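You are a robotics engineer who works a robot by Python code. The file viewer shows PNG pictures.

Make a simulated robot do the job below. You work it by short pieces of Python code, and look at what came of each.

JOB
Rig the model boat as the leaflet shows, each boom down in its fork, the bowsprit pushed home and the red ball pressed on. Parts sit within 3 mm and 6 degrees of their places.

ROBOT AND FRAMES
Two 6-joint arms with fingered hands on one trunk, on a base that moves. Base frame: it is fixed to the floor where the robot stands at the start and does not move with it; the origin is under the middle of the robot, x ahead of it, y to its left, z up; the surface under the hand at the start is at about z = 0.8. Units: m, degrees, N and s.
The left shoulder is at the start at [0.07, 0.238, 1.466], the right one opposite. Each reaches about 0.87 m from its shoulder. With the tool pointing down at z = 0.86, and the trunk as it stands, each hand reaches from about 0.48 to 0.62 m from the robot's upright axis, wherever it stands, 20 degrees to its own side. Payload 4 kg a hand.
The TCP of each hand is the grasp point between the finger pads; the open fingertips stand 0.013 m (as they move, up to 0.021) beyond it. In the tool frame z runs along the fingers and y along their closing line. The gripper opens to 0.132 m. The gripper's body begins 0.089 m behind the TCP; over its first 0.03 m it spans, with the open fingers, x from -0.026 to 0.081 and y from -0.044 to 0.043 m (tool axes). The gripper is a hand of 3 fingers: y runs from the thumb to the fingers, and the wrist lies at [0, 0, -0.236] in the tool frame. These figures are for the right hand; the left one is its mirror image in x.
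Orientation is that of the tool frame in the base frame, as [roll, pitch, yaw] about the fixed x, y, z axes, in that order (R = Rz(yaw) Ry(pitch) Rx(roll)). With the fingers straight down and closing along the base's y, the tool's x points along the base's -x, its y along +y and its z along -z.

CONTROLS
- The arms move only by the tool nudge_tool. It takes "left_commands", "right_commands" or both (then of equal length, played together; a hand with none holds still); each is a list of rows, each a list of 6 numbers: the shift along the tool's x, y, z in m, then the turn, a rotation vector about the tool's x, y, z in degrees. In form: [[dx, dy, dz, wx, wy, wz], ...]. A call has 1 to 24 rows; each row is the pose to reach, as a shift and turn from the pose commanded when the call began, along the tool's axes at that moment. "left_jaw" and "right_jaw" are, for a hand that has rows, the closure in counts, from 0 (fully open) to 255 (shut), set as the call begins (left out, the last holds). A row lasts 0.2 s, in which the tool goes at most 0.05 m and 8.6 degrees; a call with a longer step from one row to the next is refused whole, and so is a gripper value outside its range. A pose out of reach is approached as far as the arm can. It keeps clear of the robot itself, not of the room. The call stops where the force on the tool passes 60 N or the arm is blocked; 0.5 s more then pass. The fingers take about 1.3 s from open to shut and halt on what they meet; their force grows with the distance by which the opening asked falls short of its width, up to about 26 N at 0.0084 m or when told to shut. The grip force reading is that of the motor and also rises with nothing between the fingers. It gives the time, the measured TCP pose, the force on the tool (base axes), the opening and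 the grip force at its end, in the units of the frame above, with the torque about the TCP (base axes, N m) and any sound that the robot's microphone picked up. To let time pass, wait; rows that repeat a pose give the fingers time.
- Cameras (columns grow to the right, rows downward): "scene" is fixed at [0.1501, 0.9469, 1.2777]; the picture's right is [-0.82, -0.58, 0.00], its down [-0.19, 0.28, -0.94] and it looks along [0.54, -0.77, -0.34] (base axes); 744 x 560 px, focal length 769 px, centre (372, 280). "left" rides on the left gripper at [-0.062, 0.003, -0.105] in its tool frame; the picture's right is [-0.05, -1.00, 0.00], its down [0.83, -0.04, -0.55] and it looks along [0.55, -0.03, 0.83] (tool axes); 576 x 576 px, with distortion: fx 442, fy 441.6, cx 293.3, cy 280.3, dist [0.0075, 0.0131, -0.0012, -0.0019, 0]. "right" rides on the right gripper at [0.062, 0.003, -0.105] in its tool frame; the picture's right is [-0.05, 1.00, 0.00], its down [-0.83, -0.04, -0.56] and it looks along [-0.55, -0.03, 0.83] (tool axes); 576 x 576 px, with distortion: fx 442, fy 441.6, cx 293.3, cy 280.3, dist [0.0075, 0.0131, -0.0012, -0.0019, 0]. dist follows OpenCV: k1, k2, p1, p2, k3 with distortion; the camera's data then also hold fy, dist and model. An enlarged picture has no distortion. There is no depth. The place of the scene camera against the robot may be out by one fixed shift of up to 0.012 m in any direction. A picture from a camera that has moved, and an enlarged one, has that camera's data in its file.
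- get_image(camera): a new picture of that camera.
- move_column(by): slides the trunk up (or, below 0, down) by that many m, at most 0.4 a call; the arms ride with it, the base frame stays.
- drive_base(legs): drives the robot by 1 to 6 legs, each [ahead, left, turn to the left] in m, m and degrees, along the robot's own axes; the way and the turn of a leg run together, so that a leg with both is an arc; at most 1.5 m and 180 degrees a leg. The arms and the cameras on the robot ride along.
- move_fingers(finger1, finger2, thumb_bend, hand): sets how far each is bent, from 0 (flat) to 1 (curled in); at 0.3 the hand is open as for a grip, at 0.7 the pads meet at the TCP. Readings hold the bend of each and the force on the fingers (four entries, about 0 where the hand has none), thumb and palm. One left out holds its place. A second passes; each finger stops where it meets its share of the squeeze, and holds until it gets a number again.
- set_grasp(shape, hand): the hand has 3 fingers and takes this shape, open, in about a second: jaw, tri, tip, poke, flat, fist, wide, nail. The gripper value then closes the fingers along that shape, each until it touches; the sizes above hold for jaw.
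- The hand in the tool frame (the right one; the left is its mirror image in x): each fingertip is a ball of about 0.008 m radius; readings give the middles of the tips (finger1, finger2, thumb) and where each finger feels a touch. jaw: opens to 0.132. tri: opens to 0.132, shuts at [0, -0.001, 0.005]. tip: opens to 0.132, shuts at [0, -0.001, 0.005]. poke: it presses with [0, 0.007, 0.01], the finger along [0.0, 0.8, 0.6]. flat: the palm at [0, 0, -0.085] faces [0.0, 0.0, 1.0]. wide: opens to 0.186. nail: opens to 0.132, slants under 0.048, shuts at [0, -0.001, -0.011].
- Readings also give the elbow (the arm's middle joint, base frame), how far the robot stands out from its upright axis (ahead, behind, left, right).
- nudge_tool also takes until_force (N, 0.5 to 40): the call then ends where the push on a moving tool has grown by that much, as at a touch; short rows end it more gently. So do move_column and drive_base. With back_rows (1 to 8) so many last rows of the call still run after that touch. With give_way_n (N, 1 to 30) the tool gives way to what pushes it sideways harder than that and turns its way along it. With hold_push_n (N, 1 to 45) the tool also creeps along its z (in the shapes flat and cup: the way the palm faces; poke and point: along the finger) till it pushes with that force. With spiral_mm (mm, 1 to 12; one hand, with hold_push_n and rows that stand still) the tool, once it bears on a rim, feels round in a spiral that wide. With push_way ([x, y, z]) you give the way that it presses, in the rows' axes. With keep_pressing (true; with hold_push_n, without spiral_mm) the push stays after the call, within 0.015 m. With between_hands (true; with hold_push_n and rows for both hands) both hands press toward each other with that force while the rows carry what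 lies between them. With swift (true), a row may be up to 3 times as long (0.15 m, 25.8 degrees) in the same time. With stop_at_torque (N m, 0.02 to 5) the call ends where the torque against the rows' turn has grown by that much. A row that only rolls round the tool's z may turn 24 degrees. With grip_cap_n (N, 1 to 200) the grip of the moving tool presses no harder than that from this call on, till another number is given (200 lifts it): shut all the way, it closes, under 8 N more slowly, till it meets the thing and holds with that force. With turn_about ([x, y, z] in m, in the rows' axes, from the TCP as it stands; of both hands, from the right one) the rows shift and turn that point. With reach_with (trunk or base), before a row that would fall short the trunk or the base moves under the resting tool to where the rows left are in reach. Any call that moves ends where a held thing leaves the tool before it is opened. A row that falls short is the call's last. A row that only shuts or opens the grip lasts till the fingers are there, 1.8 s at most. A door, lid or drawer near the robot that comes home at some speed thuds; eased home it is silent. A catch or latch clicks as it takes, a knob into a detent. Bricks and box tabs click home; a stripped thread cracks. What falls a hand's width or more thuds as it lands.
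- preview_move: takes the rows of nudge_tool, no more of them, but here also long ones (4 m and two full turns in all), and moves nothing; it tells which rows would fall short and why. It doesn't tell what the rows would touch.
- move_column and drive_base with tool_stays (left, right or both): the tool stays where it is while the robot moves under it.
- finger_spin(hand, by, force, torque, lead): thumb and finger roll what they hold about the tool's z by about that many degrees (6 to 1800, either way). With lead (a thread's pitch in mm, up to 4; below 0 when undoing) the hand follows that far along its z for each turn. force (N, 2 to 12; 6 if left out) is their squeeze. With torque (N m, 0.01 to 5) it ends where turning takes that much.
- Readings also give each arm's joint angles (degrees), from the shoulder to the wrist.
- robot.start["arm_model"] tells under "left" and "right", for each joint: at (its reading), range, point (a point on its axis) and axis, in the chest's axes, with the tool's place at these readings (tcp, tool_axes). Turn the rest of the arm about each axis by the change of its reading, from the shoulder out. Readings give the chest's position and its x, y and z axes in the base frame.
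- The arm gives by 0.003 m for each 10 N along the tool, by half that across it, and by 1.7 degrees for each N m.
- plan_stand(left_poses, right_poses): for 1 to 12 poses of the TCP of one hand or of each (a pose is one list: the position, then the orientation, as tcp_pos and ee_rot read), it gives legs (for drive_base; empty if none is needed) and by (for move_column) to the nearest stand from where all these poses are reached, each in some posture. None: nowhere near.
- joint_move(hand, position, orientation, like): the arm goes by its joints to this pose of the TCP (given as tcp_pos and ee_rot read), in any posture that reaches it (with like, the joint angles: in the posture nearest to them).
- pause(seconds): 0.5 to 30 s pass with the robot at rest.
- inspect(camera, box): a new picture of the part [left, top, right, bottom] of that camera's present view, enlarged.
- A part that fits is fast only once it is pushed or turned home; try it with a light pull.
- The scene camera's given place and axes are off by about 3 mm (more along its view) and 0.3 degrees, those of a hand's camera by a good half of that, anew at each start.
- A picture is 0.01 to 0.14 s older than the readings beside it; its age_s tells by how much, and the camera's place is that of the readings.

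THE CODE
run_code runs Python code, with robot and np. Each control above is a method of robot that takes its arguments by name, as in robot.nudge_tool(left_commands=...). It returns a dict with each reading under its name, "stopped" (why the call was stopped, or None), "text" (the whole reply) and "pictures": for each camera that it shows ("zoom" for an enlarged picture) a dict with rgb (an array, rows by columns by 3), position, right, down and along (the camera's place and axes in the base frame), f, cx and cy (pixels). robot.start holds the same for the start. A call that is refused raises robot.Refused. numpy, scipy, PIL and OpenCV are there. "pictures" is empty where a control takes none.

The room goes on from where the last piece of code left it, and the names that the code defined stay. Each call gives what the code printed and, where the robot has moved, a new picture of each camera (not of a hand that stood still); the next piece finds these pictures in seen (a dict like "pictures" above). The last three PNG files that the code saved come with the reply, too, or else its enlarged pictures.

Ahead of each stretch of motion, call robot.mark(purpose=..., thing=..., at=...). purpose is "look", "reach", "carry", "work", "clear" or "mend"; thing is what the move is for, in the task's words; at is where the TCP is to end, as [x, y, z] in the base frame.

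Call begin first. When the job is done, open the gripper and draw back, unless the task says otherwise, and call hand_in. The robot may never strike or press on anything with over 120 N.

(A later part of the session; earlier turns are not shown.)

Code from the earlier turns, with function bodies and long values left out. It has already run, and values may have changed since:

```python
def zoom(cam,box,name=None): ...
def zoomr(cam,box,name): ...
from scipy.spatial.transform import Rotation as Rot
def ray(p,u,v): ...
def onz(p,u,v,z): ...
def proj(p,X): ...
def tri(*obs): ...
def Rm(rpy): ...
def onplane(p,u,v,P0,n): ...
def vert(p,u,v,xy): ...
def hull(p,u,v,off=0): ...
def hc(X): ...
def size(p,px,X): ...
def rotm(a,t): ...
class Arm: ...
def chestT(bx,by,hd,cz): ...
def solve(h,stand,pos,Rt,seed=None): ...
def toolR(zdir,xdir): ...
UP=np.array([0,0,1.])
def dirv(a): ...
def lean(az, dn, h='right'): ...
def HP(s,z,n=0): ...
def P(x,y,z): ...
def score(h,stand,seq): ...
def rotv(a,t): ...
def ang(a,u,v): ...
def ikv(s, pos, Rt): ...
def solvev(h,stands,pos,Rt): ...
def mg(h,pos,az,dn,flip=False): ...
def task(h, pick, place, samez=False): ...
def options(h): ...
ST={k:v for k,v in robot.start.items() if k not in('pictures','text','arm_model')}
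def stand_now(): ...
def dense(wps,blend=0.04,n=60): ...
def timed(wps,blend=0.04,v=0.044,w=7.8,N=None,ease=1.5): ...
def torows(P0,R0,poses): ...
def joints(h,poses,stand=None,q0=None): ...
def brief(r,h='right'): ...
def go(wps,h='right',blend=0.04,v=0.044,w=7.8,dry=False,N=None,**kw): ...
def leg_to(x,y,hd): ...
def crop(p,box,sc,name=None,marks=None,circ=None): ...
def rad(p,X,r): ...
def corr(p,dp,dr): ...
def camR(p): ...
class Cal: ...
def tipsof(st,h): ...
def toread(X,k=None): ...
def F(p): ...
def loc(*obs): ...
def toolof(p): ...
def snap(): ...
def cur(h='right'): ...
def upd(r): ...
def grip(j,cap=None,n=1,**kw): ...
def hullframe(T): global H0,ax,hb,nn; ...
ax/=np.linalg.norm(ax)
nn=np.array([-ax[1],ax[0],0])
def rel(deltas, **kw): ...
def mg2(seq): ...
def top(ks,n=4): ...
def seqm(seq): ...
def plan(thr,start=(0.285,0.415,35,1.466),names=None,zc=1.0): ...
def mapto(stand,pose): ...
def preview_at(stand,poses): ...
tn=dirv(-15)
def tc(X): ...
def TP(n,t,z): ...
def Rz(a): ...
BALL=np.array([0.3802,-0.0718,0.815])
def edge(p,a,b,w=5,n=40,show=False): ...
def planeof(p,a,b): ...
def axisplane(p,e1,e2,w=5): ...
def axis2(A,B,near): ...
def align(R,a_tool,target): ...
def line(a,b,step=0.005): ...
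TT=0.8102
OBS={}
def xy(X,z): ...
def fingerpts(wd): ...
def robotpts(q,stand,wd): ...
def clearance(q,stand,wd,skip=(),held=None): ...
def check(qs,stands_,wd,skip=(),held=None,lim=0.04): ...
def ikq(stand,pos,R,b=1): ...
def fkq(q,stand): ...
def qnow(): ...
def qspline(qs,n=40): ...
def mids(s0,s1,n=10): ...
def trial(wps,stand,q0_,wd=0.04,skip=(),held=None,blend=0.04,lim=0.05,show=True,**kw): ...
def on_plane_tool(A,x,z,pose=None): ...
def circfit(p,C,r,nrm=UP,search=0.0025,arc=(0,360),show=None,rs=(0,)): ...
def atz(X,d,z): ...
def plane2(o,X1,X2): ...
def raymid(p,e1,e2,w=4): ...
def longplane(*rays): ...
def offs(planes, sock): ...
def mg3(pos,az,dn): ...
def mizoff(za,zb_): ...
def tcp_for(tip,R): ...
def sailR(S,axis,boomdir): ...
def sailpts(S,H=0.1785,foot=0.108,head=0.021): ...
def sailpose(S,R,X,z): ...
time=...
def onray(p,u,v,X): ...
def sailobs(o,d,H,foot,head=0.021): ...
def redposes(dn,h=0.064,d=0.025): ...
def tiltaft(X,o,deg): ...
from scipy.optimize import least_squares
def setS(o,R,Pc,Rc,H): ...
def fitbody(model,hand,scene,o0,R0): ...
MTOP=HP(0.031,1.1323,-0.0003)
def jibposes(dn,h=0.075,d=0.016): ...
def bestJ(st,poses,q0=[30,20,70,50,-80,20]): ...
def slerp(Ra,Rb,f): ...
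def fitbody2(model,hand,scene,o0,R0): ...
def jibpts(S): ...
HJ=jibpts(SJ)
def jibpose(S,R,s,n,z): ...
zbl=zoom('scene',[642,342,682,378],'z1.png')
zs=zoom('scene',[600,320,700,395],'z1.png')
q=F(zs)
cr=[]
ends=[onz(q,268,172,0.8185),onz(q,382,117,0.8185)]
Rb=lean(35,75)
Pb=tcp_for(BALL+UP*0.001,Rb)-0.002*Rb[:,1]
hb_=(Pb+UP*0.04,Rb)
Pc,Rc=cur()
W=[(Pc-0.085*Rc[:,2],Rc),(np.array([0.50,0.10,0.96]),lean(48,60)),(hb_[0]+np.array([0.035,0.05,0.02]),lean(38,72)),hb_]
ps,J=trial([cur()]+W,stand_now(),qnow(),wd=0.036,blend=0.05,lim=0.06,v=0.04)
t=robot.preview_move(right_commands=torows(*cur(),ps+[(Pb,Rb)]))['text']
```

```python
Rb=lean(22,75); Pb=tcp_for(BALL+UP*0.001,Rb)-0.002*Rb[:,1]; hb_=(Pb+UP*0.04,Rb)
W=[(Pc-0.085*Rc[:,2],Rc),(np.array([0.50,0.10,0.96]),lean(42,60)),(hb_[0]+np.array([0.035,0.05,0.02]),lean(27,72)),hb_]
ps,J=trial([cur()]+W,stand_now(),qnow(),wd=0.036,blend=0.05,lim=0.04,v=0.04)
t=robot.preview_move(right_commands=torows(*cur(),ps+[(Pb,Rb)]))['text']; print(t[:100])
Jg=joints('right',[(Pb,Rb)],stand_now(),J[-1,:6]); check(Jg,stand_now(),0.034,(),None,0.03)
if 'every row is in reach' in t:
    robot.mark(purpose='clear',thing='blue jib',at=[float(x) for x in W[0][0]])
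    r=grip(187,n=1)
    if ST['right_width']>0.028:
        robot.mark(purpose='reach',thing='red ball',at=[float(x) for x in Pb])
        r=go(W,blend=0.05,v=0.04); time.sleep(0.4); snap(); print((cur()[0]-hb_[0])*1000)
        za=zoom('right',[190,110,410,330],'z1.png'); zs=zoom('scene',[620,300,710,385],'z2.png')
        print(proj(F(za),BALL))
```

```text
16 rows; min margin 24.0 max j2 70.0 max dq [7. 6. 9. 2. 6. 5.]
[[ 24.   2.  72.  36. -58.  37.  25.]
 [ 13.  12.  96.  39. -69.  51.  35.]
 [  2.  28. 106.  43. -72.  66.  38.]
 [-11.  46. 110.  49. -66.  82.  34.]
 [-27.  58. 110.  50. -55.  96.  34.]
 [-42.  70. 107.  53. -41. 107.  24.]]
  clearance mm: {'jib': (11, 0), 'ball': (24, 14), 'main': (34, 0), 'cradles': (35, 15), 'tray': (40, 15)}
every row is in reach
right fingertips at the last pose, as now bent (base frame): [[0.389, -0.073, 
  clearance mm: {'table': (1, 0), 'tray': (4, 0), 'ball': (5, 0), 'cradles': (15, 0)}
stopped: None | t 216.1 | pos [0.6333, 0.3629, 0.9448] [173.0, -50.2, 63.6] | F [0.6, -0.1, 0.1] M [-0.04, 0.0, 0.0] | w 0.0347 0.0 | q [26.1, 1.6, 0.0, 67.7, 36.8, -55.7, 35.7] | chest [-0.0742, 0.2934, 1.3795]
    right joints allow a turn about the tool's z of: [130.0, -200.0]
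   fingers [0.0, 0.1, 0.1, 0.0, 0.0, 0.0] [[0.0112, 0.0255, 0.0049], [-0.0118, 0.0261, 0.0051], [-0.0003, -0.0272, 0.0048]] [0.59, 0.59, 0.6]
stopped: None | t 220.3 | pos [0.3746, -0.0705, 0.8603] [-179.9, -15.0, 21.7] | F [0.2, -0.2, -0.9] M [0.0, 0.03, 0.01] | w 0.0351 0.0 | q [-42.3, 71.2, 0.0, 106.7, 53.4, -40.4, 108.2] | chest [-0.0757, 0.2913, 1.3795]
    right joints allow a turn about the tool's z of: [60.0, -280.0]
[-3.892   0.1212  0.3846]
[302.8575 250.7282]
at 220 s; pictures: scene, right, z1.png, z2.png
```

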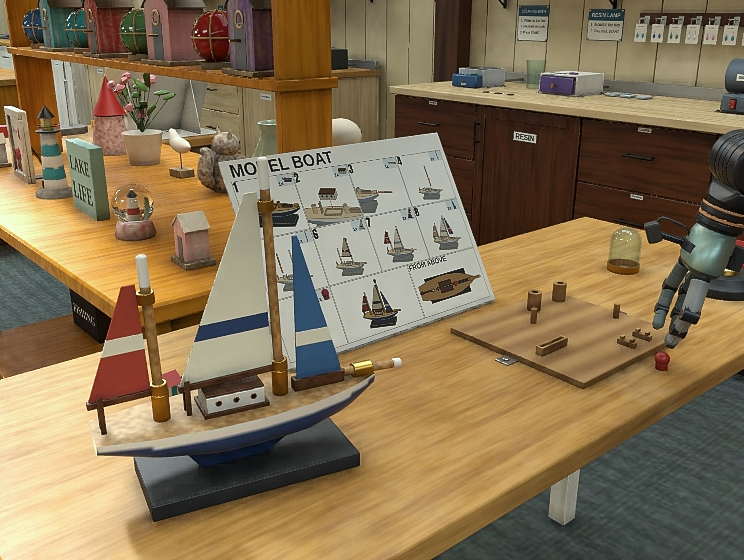

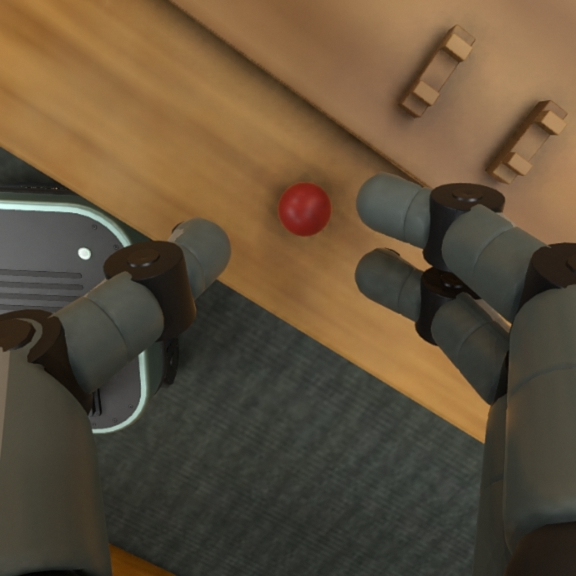

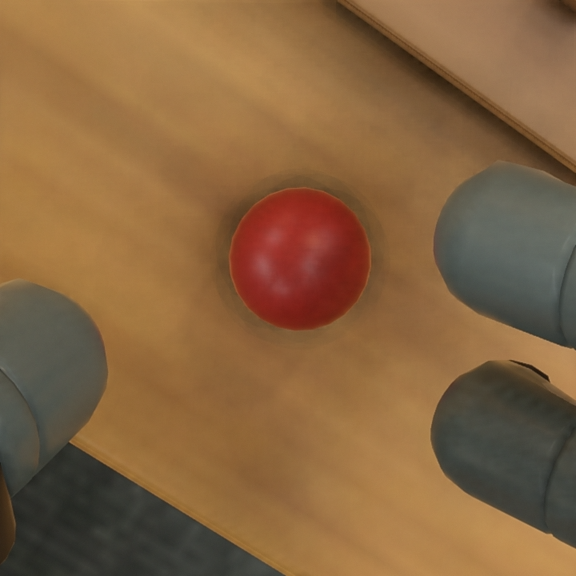

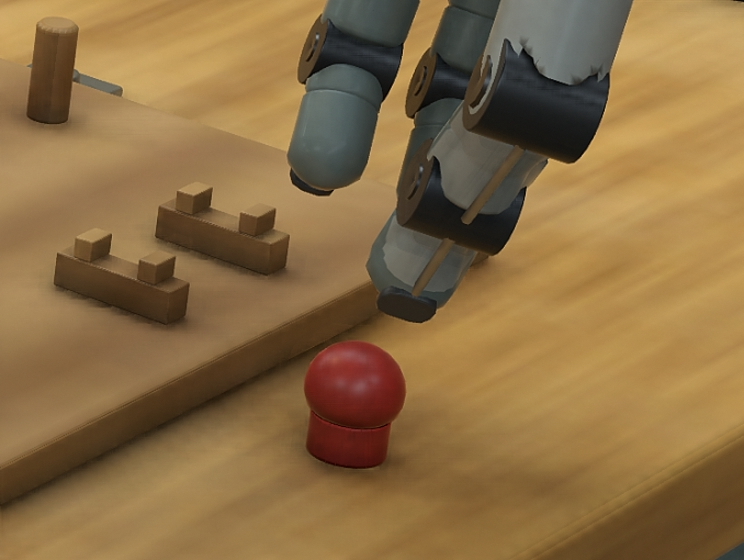

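```python
Pc,Rc=cur()
B=loc((za,300.3,258.5),(zs,355.5,386)); Bh=onz(F(za),300.3,258.5,0.815); print(B,Bh)
q=F(za); print('dia',142/q['f']*((Bh-q['position'])@q['along']))
for uv in ((508,240),(500,430),(35,355)):
    T=onplane(q,*uv,Pc+Rc[:,2]*0.0044,Rc[:,2]); print(Rc.T@(T-Pc)*1000)
print(ST['right_fingertips'])
```

```text
[ 0.3795 -0.0717  0.8153] [ 0.3791 -0.0718  0.815 ]
dia 0.01996228825312582
[12.6677 24.5922  4.4   ]
[-10.3435  25.1109   4.4   ]
[  1.8618 -25.5806   4.4   ]
[[0.0112, 0.0255, 0.0049], [-0.0118, 0.0261, 0.0051], [-0.0003, -0.0272, 0.0048]]
at 220 s; pictures: none, as the robot has not moved
```

```python
BALL2=np.array([Bh[0],Bh[1],0.8151])
Pb=tcp_for(BALL2+UP*0.0012,Rb)-0.0015*Rb[:,1]
r=go([(Pb+UP*0.02,Rb),(Pb,Rb)],v=0.012,blend=0.008,until_force=4); time.sleep(0.2); snap()
Pc,Rc=cur(); print(Rb.T@(Pc-Pb)*1000)
za=zoom('right',[190,150,410,370],'z1.png'); zs=zoom('scene',[620,310,710,395],'z2.png')
print(proj(F(za),BALL2))
```

```text
stopped: None | t 222.5 | pos [0.3774, -0.0701, 0.8205] [-179.9, -15.0, 21.8] | F [0.6, -0.4, 0.1] M [0.03, -0.03, 0.02] | w 0.0351 0.0 | q [-32.9, 55.2, 0.0, 99.3, 49.7, -47.8, 94.2] | chest [-0.076, 0.2914, 1.3795]
    right joints allow a turn about the tool's z of: [70.0, -260.0]
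[ 1.4001 -1.29    0.5844]
[300.9175 252.7117]
at 223 s; pictures: scene, right, z1.png, z2.png
```

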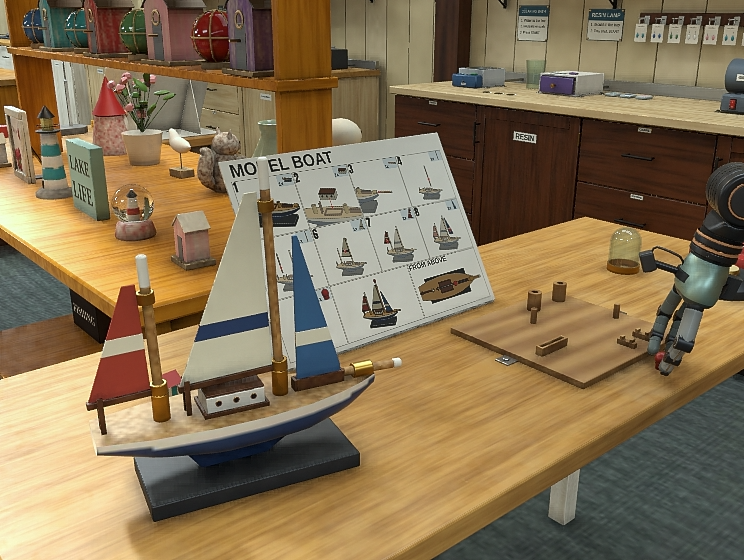

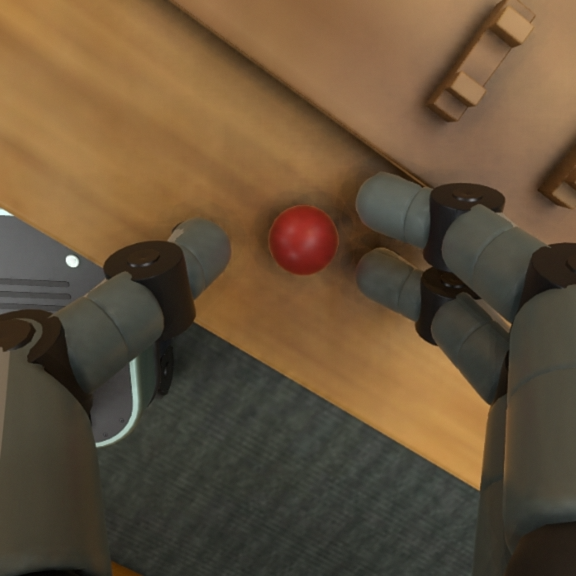

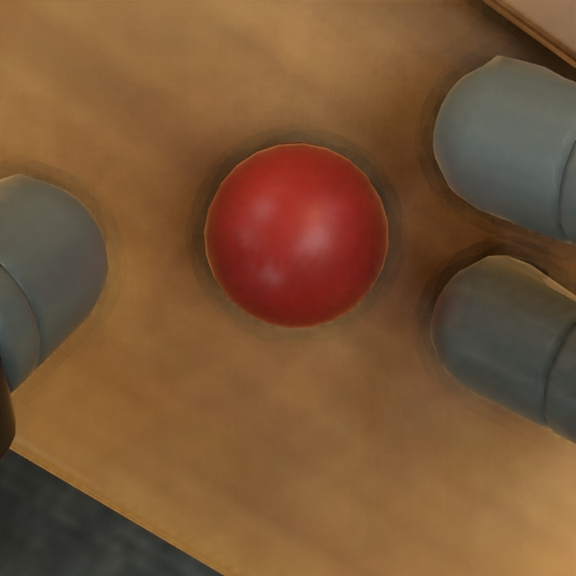

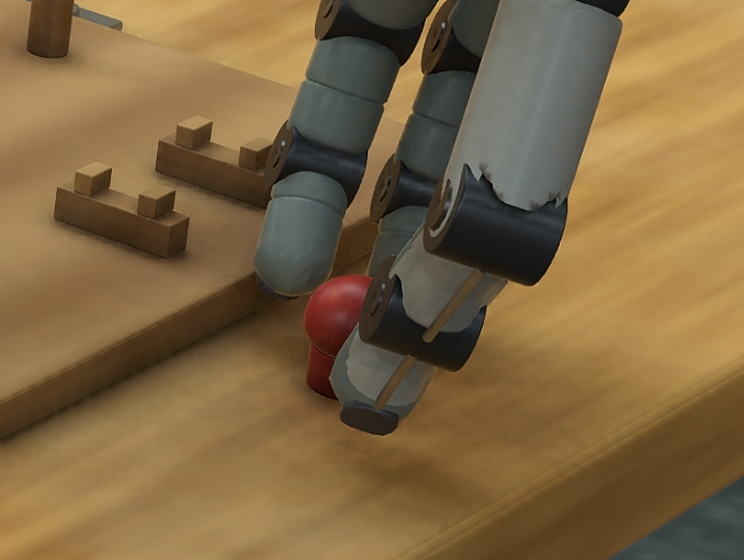

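```python
print(Rc.T@(onz(F(za),296.5,235.5,0.8151)-Pc)*1000)
r=grip(255,7,n=2); print(ST['right_touch'])
za=zoom('right',[190,150,410,370],'z1.png'); zs=zoom('scene',[620,310,710,395],'z2.png')
```

```text
[1.6755 2.6798 5.4728]
stopped: None | t 224.8 | pos [0.3779, -0.0702, 0.8205] [-180.0, -15.0, 21.8] | F [-0.5, -0.6, 2.2] M [-0.01, 0.0, -0.04] | w 0.0106 5.3 | q [-32.8, 55.2, 0.0, 99.3, 49.7, -47.8, 94.1] | chest [-0.0761, 0.2916, 1.3795]
    right joints allow a turn about the tool's z of: [70.0, -260.0]
   fingers [3.4, 2.3, 0.0, 0.0, 5.9, 0.1] [[0.0115, 0.0134, 0.0048], [-0.0118, 0.0139, 0.0051], [0.0005, -0.0139, 0.0033]] [0.67, 0.66, 0.67]
[[0.0077, 0.0105, 0.0071], [-0.0067, 0.0101, 0.0042], [-0.0012, -0.0074, 0.0045]]
at 225 s; pictures: scene, right, z1.png, z2.png
```

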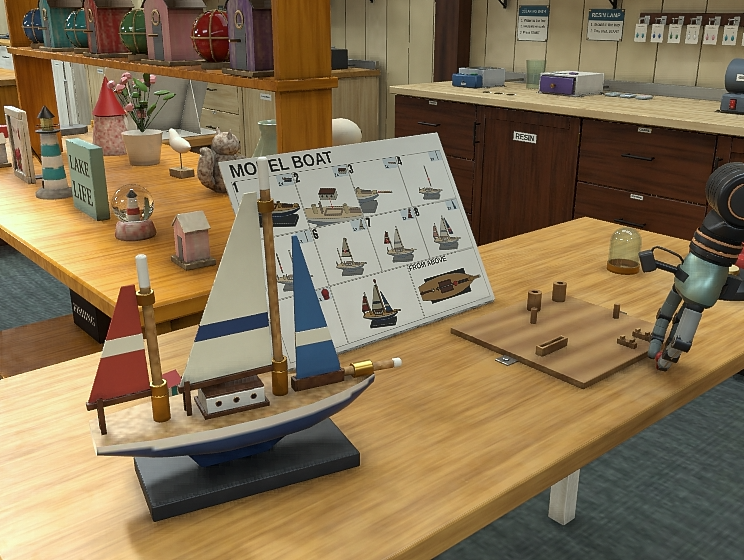

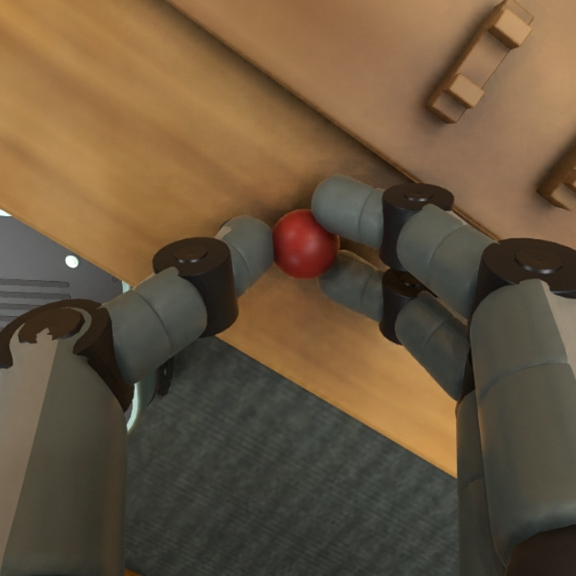

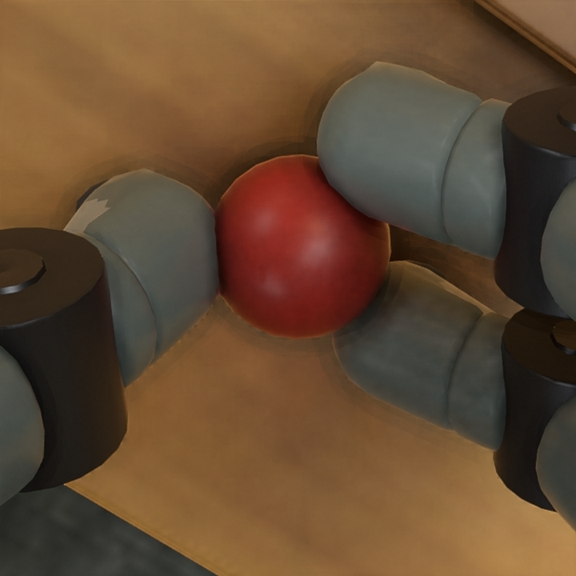

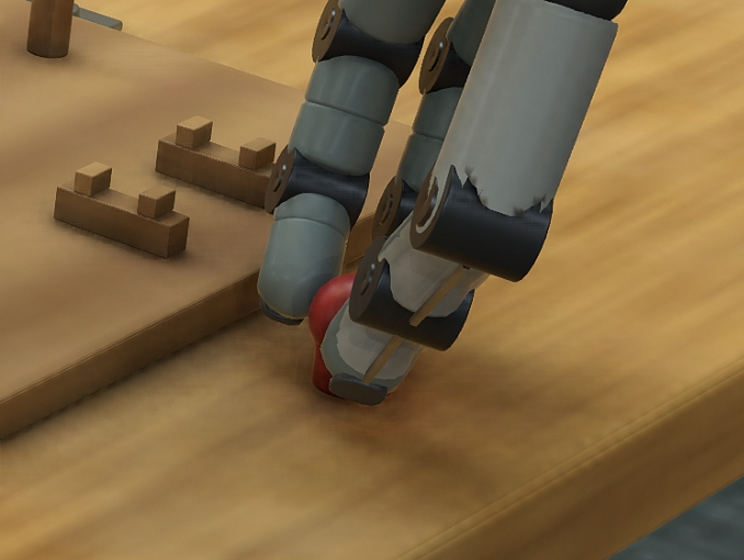

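```python
robot.mark(purpose='carry',thing='red ball',at=[float(x) for x in MTOP+UP*0.012])
r=rel([UP*z for z in (0.002,0.005,0.010,0.018,0.028,0.038)],right_jaw=255,grip_cap_n=12)
print(ST['right_touch'],ST['right_finger forces'],ST['right_fingertips'])
za=zoom('right',[190,150,410,370],'z1.png'); zs=zoom('scene',[635,300,705,365],'z2.png')
```

```text
stopped: None | t 226.4 | pos [0.3757, -0.0702, 0.8582] [-180.0, -15.0, 21.7] | F [0.0, 0.4, -0.2] M [-0.03, 0.01, 0.01] | w 0.011 8.4 | q [-41.1, 69.5, 0.0, 106.0, 53.3, -41.5, 106.5] | chest [-0.0756, 0.2915, 1.3795]
    right joints allow a turn about the tool's z of: [60.0, -280.0]
   moved (hull axes) [ 1.6846 -1.2594 36.2174]
[[0.0071, 0.0091, 0.0056], [-0.0073, 0.0097, 0.0046], [-0.0004, -0.0055, 0.0047]] [4.2, 4.1, 0.1, 0.1, 7.4, 0.0] [[0.0115, 0.0134, 0.0048], [-0.0118, 0.0139, 0.0051], [0.0002, -0.0135, 0.0038]]
at 226 s; pictures: scene, right, z1.png, z2.png
```

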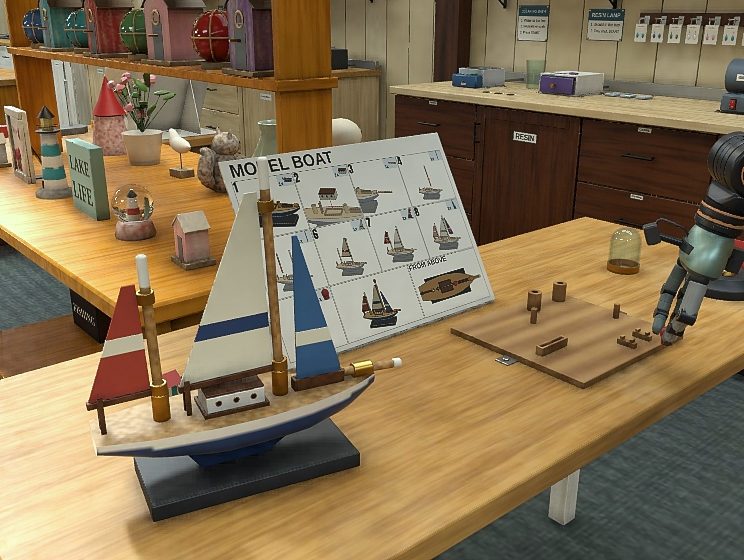

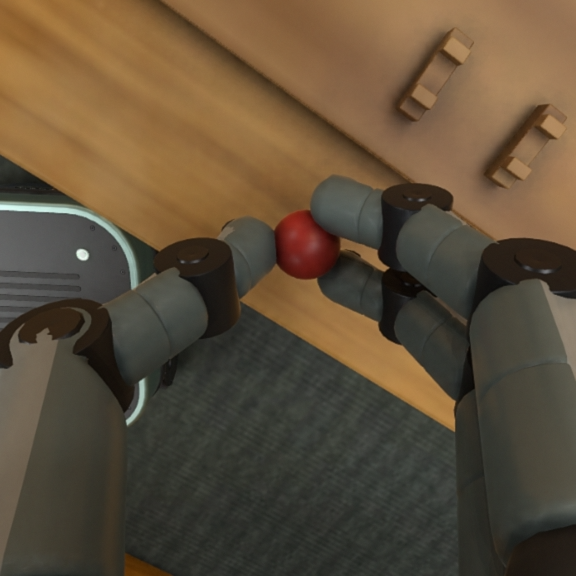

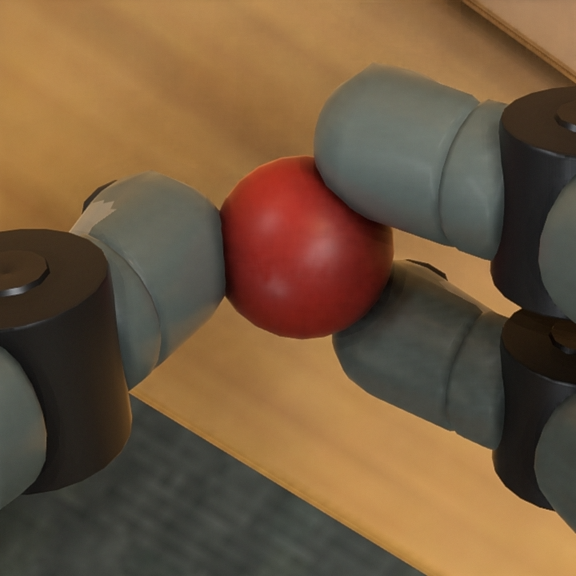

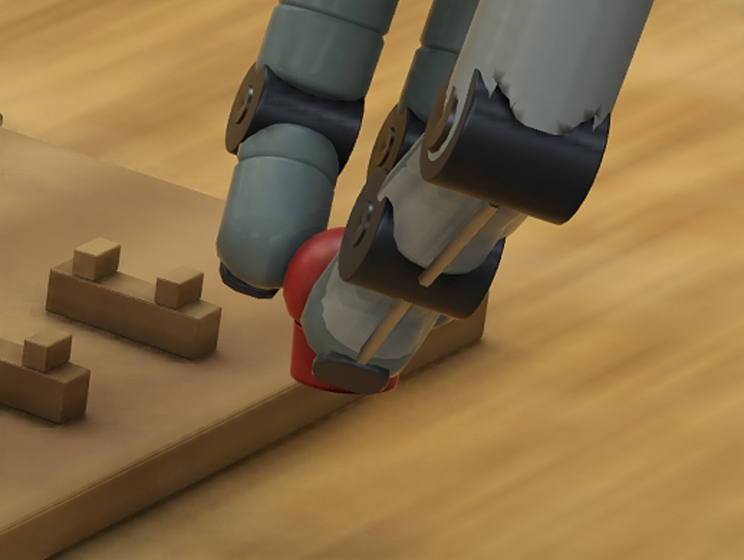

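```python
zs=zoom('scene',[230,135,310,225],'z1.png'); zl=zoom('scene',[358,272,402,332],'z2.png')
Pc,Rc=cur(); Bc=onplane(F(za),303,247.5,Pc+Rc[:,2]*0.0055,Rc[:,2]); SB=dict(c=Rc.T@(Bc-Pc),a=Rb.T@UP); print(SB)
MTOP=onplane(F(zs),328,143,HP(0,1,0),nn); print(hc(MTOP))
maxis=MTOP-HP(0.040,0.897,0); maxis/=np.linalg.norm(maxis)
Rm_b=align(lean(65,75),SB['a'],maxis)
def ballpose(R,gap,X=None): 
    X=MTOP if X is None else X
    return (X+maxis*(gap+0.0145)-R@SB['c'],R)
hovb=ballpose(Rm_b,0.018)
W=[(Pc+np.array([0.12,0.04,0.07]),slerp(Rc,Rm_b,0.25)),(np.array([0.665,0.17,1.13]),slerp(Rc,Rm_b,0.7)),(hovb[0]+np.array([0.003,-0.07,0.018]),Rm_b),hovb]
HB=np.array([[*SB['c'],0.0105],[*(SB['c']-0.009*SB['a']),0.009]])
ps,J=trial([cur()]+W,stand_now(),qnow(),wd=0.012,skip=('ball',),held=HB,blend=0.07,lim=0.06,v=0.04)
t=robot.preview_move(right_commands=torows(*cur(),ps+[ballpose(Rm_b,-0.02)]))['text']; print(t[:100])
```

```text
{'c': array([0.0001, 0.0033, 0.0055]), 'a': array([ 0.2588,  0.    , -0.9659])}
[ 0.0327 -0.      1.1326]
20 rows; min margin 4.3 max j2 68.0 max dq [10.  5.  9.  5.  9.  7.]
[[ -39.   68.  106.   54.  -44.  104.   27.]
 [ -11.   55.  100.   56.  -70.   83.   44.]
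 [  20.   36.   92.   41.  -99.   69.   16.]
 [  47.   18.   73.   23. -110.   55.    5.]
 [  64.    2.   55.   11. -110.   49.    5.]
 [  78.   -9.   28.    7.  -96.   52.   14.]]
  clearance mm: {'main': (10, 19), 'tray': (36, 0), 'table': (37, 0), 'cradles': (37, 0), 'white': (48, 19), 'whiterings': (52, 19)}
every row is in reach
right fingertips at the last pose, as now bent (base frame): [[0.674, 0.41, 1.
at 226 s; pictures: scene, z1.png, z2.png
```

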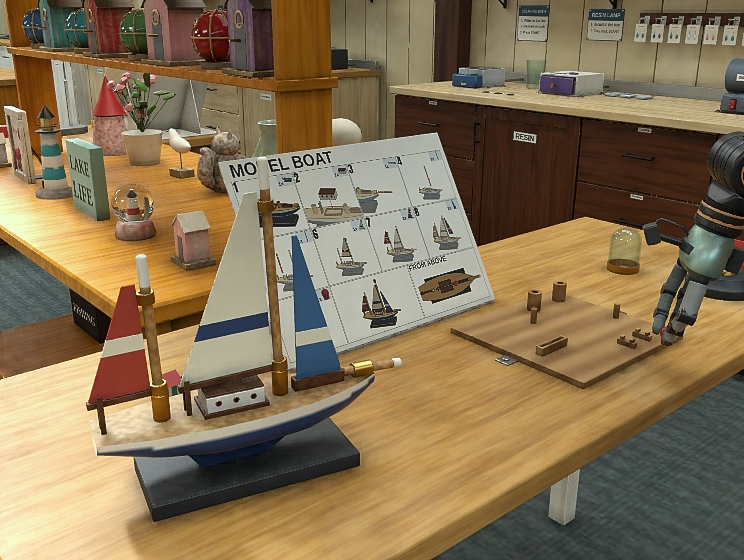

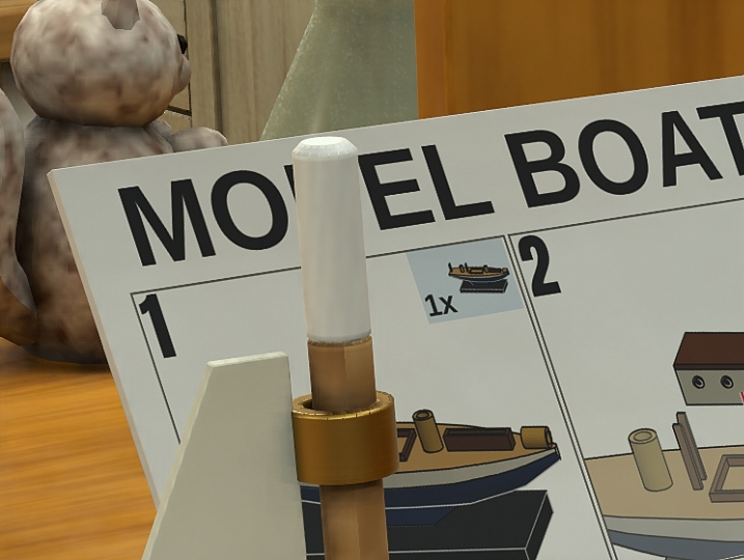

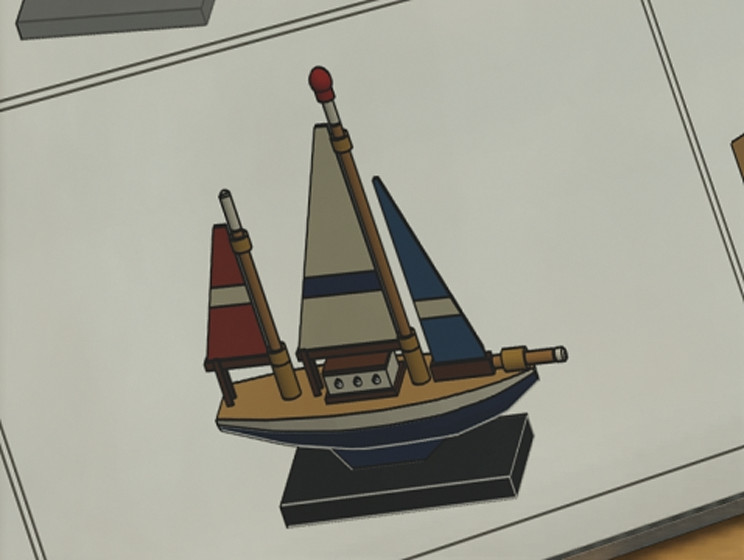

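```python
MTOP=onplane(F(zs),324.5,143,HP(0,1,0),nn); maxis=MTOP-HP(0.040,0.897,0); maxis/=np.linalg.norm(maxis)
Rm_b=align(lean(62,75),SB['a'],maxis); hovb=ballpose(Rm_b,0.018)
W=[(Pc+np.array([0.12,0.04,0.06]),slerp(Rc,Rm_b,0.25)),(np.array([0.70,0.16,1.10]),slerp(Rc,Rm_b,0.7)),(hovb[0]+np.array([0.018,-0.07,0.012]),Rm_b),hovb]
ps,J=trial([cur()]+W,stand_now(),qnow(),wd=0.012,skip=('ball',),held=HB,blend=0.07,lim=0.06,v=0.04)
t=robot.preview_move(right_commands=torows(*cur(),ps+[ballpose(Rm_b,-0.02)]))['text']; print(t[:100])
if 'every row is in reach' in t:
    r=go(W,blend=0.07,v=0.04); time.sleep(0.5); snap(); print((hc(cur()[0])-hc(hovb[0]))*1000,ST['right_finger forces'])
    za=zoom('right',[190,150,410,450],'z1.png'); zs=zoom('scene',[225,100,305,190],'z2.png')
```

```text
20 rows; min margin 11.2 max j2 68.0 max dq [10.  5.  8.  5.  9.  8.]
[[ -38.   68.  106.   54.  -45.  103.   28.]
 [  -9.   53.   98.   54.  -71.   82.   44.]
 [  23.   32.   86.   37.  -97.   66.   18.]
 [  53.   17.   59.   20. -102.   52.   13.]
 [  68.    2.   45.   10. -104.   50.   11.]
 [  77.   -9.   29.    6.  -96.   55.   14.]]
  clearance mm: {'main': (10, 19), 'tray': (35, 0), 'table': (37, 0), 'cradles': (37, 0), 'white': (48, 19), 'whiterings': (52, 19)}
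every row is in reach
right fingertips at the last pose, as now bent (base frame): [[0.675, 0.41, 1.
stopped: None | t 231.0 | pos [0.6595, 0.4065, 1.1699] [179.9, -13.0, 61.6] | F [-0.6, 0.0, 0.1] M [0.03, -0.01, 0.01] | w 0.0102 8.4 | q [80.0, -9.0, 0.0, 24.2, 6.0, -93.4, 54.7] | chest [-0.0741, 0.2937, 1.3802]
    right joints allow a turn about the tool's z of: [110.0, -220.0]
[-4.2243  2.5889 -0.0814] [4.2, 4.9, 0.0, 0.1, 6.9, 0.0]
at 231 s; pictures: scene, right, z1.png, z2.png
```

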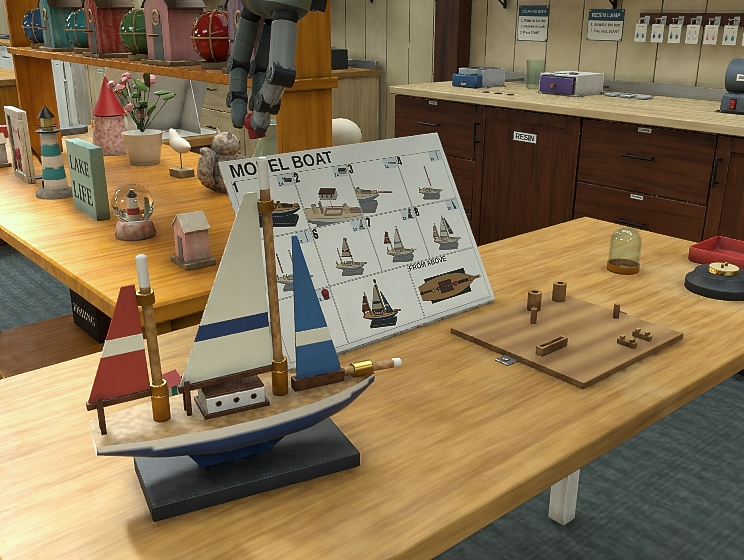

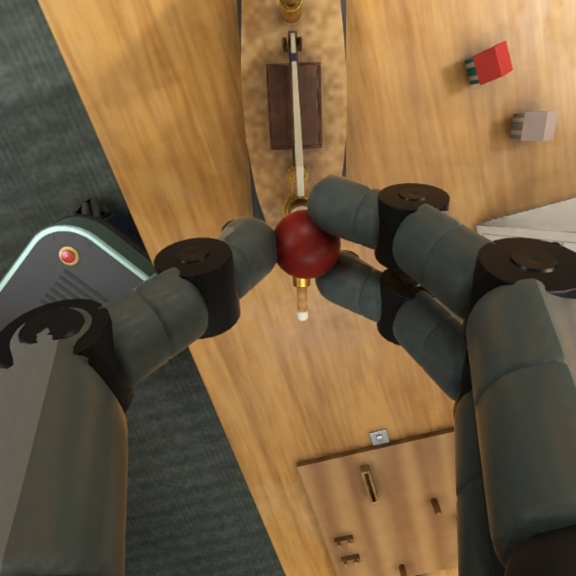

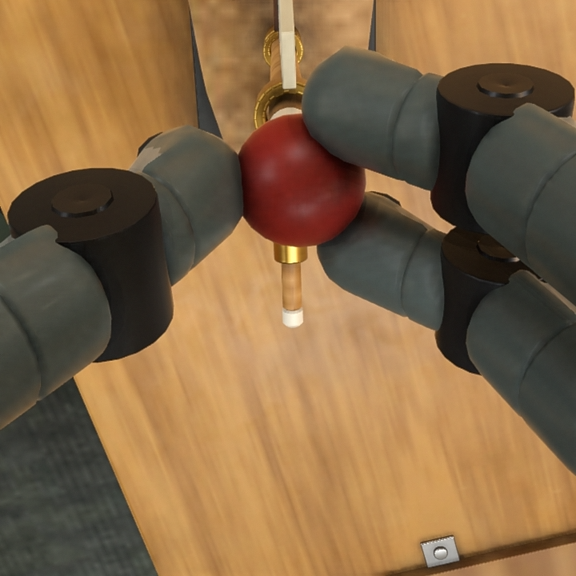

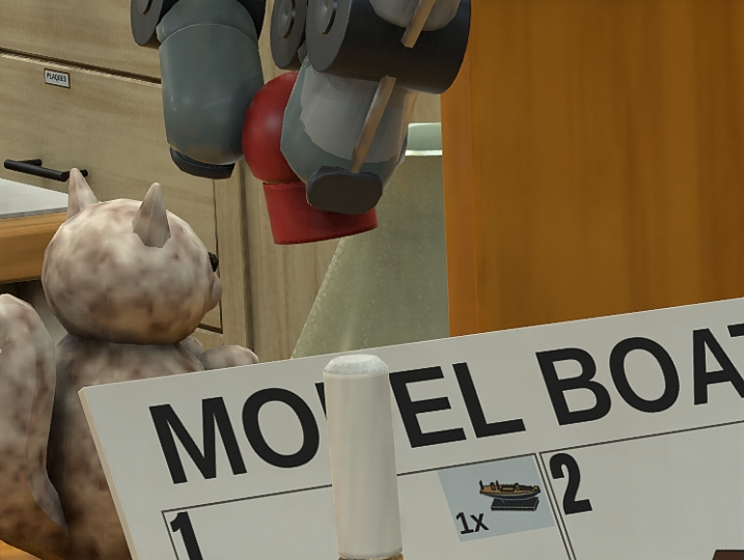

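```python
zs1=zoom('scene',[235,106,279,146],'z1.png'); za=zoom('right',[255,160,355,290],'z2.png')
```

```text
at 231 s; pictures: z1.png, z2.png
```

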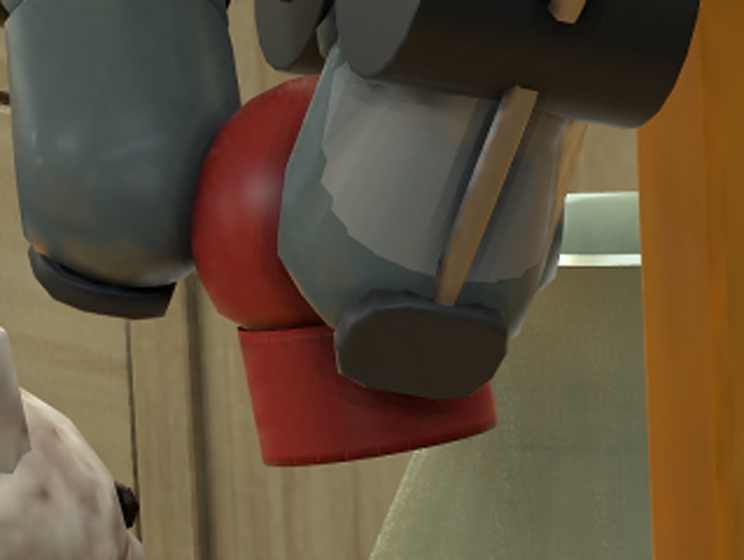

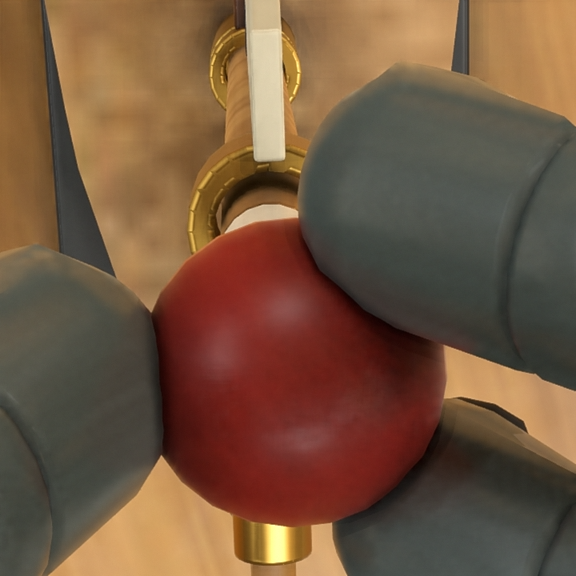

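```python
def circ_res(q,uvs,C,a,r):
    e1=np.cross(a,q['along']); e1/=np.linalg.norm(e1); e2=np.cross(a,e1)
    if e2@np.array(q['along'])>0: e2=-e2
    th=np.radians(np.linspace(-10,190,800)); ring=proj(q,C+r*(np.outer(np.cos(th),e1)+np.outer(np.sin(th),e2))); sc=q['f']/((C-q['position'])@q['along'])/1000
    out=[]
    for uv in uvs:
        d=np.linalg.norm(ring-uv,axis=1); i=min(max(d.argmin(),1),len(th)-2); tg=ring[i+1]-ring[i-1]; tg/=np.linalg.norm(tg); out.append((tg[0]*(uv[1]-ring[i,1])-tg[1]*(uv[0]-ring[i,0]))/sc)
    return out
def linedist(q,uv,C,a):
    o,d=ray(q,*uv); n_=np.cross(d,a); return abs((C-o)@n_)/np.linalg.norm(n_)
def raydist(q,uv,C):
    o,d=ray(q,*uv); return np.linalg.norm(np.cross(C-o,d))
def fitball(qs,bottom,junction,outline,sides,qh,uvh,C0,a0):
    def f(x):
        C=C0+x[:3]/1000; a=a0+x[3]*ax/57.3+x[4]*nn/57.3; a/=np.linalg.norm(a); r=0.0085+x[5]/1000
        out=circ_res(qs,bottom,C-(0.0145+x[6]/1000)*a,a,r)+circ_res(qs,junction,C-(0.005+x[7]/1000)*a,a,r)
        out+=[(raydist(qs,uv,C)-0.0102)*1000 for uv in outline]+[(linedist(qs,uv,C,a)-r)*1000 for uv in sides]
        out+=list((proj(qh,C)-uvh)/(qh['f']/((C-qh['position'])@qh['along'])/1000))
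        return np.r_[out,x[5]*0.5,x[6]*0.3,x[7]*0.1]
    s=least_squares(f,np.zeros(8)); x=s.x; print('rms',np.sqrt(np.mean(s.fun**2)).round(2),x.round(2))
    a=a0+x[3]*ax/57.3+x[4]*nn/57.3
    return C0+x[:3]/1000,a/np.linalg.norm(a)
Pc,Rc=cur()
C,a=fitball(F(zs1),[(285,466),(330,463),(381,456),(440,444),(480,433)],[(260,331),(300,329),(332,326)],[(191,230),(200,170),(230,115),(275,85),(318,74),(200,280),(218,310)],[(239,335),(252,398),(264,458),(497,418),(492,390)],F(za),np.array((296,371)),Pc+Rc@SB['c'],maxis)
print(hc(C),Rc.T@(C-Pc)*1000,'axis tilt s,n',np.degrees(a@ax),np.degrees(a@nn),'mast',np.degrees(maxis@ax))
print('bottom',hc(C-0.0145*a))
q=F(za); print('ring',hc(onz(q,272,232,1.0915)),'head',hc(onz(q,269,160,1.0995)),hc(onz(q,265,30,1.099)),'low ring',hc(onz(q,255,70,0.922)))
print(proj(q,[HP(0.0325,1.1323,0),HP(0.0335,1.1,0),HP(0.0335,1.0915,0)]))
print('scene top',hc(onplane(F(zs),355.5,360,HP(0,1,0),nn)))
```

```text
rms 0.24 [-0.18 -0.41  0.87 -4.95  4.6  -0.58 -0.36  0.25]
[0.0273 0.0026 1.1659] [-0.0997  3.3778  4.552 ] axis tilt s,n -6.800398520072991 4.55400567178424 mast -1.91953224807088
bottom [0.029  0.0015 1.1516]
ring [0.0328 0.0015 1.0915] head [0.0242 0.0014 1.0995] [0.0122 0.0015 1.099 ] low ring [ 0.0382 -0.001   0.922 ]
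[[256.1055 333.0162]
 [257.4787 257.8739]
 [257.6751 239.391 ]]
scene top [0.0321 0.     1.1328]
at 231 s; pictures: none, as the robot has not moved
```

```python
SB=dict(c=Rc.T@(C-Pc),a=Rc.T@a)
MTOP=HP(0.033,1.1325,0.0018); maxis=UP-0.0305*ax+0.012*nn; maxis/=np.linalg.norm(maxis)
Rm_b=align(Rc,SB['a'],maxis); tgt=ballpose(Rm_b,0.0045)
print((hc(tgt[0])-hc(Pc))*1000,np.degrees(Rot.from_matrix(Rm_b@Rc.T).as_rotvec())); print(joints('right',[tgt,ballpose(Rm_b,-0.012)]).round(0))
r=go([tgt],v=0.006,w=2.5); time.sleep(0.4); snap()
zs1=zoom('scene',[238,120,286,168],'z1.png'); za=zoom('right',[255,160,355,290],'z2.png')
Pc,Rc=cur(); print(hc(Pc+Rc@SB['c']-0.0145*Rc@SB['a']))
```

```text
[  5.5527  -0.9106 -14.7757] [ 2.5725 -5.8502  0.0574]
[[ 65. -10.  48.   3. -97.  54.  13.]
 [ 64. -10.  49.   3. -96.  54.  13.]]
stopped: None | t 233.0 | pos [0.6563, 0.4021, 1.1568] [176.0, -17.7, 63.1] | F [0.2, 0.7, 0.9] M [0.02, 0.02, 0.0] | w 0.0093 8.3 | q [66.0, -9.3, 0.0, 48.4, 4.0, -98.0, 53.4] | chest [-0.0743, 0.294, 1.3802]
    right joints allow a turn about the tool's z of: [110.0, -220.0]
[0.0337 0.0021 1.1374]
at 233 s; pictures: scene, right, z1.png, z2.png
```

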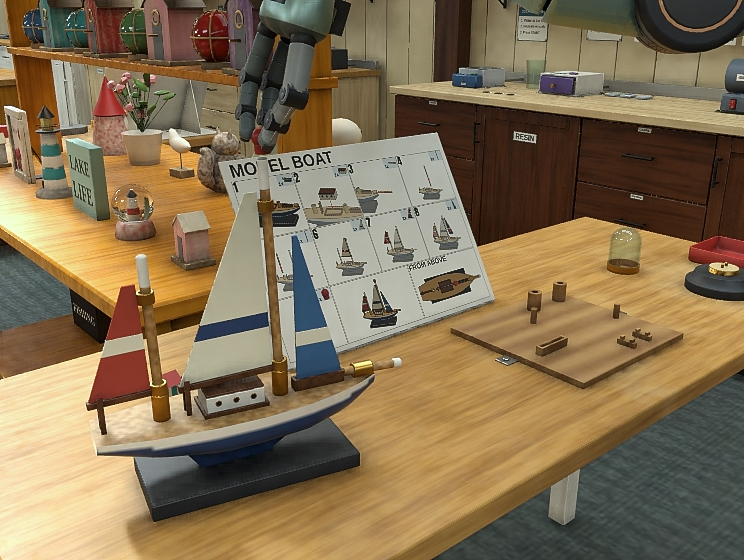

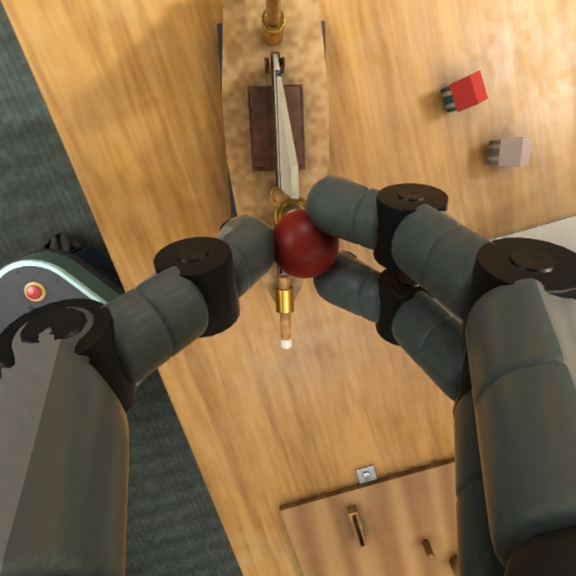

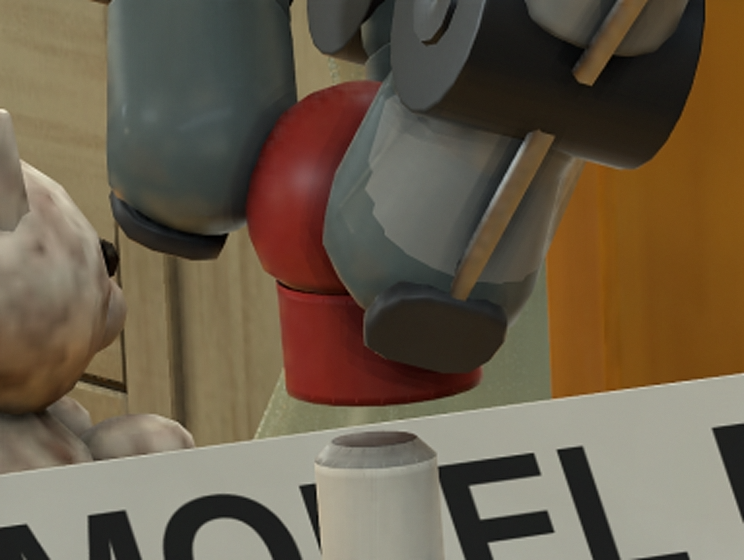

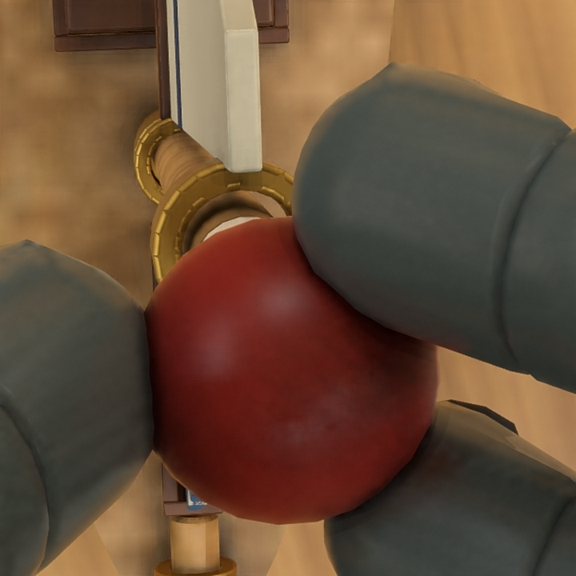

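```python
C,a=fitball(F(zs1),[(300,401),(340,405),(385,405),(430,400),(465,391)],[(295,290),(320,294),(348,295)],[(246,205),(255,160),(285,112),(325,87),(370,80),(253,245),(268,272)],[(278,290),(283,340),(287,388),(481,372)],F(za),np.array((288,369)),Pc+Rc@SB['c'],maxis)
Bb=C-0.0145*a
print('axis tilt s,n',np.degrees(a@ax),np.degrees(a@nn),'bottom',hc(Bb))
q=F(za); nr=hc(onz(q,238.5,250,1.0915)); nh=hc(onz(q,245,171,1.0995)); nl=hc(onz(q,180,155,0.922)); print(nr,nh,nl)
nm=(nr[1]+nh[1])/2+0.0003
Mt=hc(onplane(F(zs1),375,439,HP(0,1,nm),nn)); print('mast top',Mt)
off=hc(Bb)-Mt; off[0]+=0.0305*off[2]; print(off*1000)
```

```text
rms 0.24 [-0.41  0.25 -0.69 -0.18 -1.1  -0.59 -0.18  0.41]
axis tilt s,n -1.923724403153512 -0.4143901129123424 bottom [0.0337 0.002  1.1367]
[0.0323 0.0018 1.0915] [0.0243 0.0022 1.0995] [ 0.0371 -0.0007  0.922 ]
mast top [0.0328 0.0023 1.1325]
[ 1.0677 -0.3358  4.1926]
at 233 s; pictures: none, as the robot has not moved
```

```python
c=-0.00107*ax+0.0003*nn
r=rel([c-maxis*d for d in (0.0005,0.002,0.004,0.006,0.008,0.010,0.012,0.014,0.016,0.018)],until_force=3)
print(ST['right_touch'],ST['right_finger forces'])
zs1=zoom('scene',[238,130,286,194],'z1.png'); za=zoom('right',[255,160,355,290],'z2.png')
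Pc,Rc=cur(); print(hc(Pc+Rc@SB['c']-0.0145*Rc@SB['a']))
```

```text
stopped: stopped in row 10 (right hand): the force on the tool changed by as much as was asked; the commanded pose now lies on the row's line, as far along as the tool got | t 235.6 | pos [0.6555, 0.402, 1.1436] [176.0, -17.7, 63.1] | F [-0.1, -0.8, -0.2] M [-0.01, 0.01, -0.03] | w 0.0103 10.3 | q [64.7, -9.3, 0.0, 48.3, 3.9, -96.6, 53.1] | chest [-0.074, 0.2941, 1.3802]
    right joints allow a turn about the tool's z of: [110.0, -220.0] / stopped in row 10 (right hand): the force on the tool changed by as much as was asked; the commanded pose now lies on the row's line, as far along as the tool got
   moved (hull axes) [ -0.165    0.1074 -12.1603]
[[0.0075, 0.0093, 0.0063], [-0.0083, 0.0101, 0.004], [-0.0013, -0.0065, 0.0037]] [5.4, 6.5, 0.1, 0.1, 9.4, 0.1]
[0.0336 0.0023 1.1253]
at 236 s; pictures: scene, right, z1.png, z2.png
```

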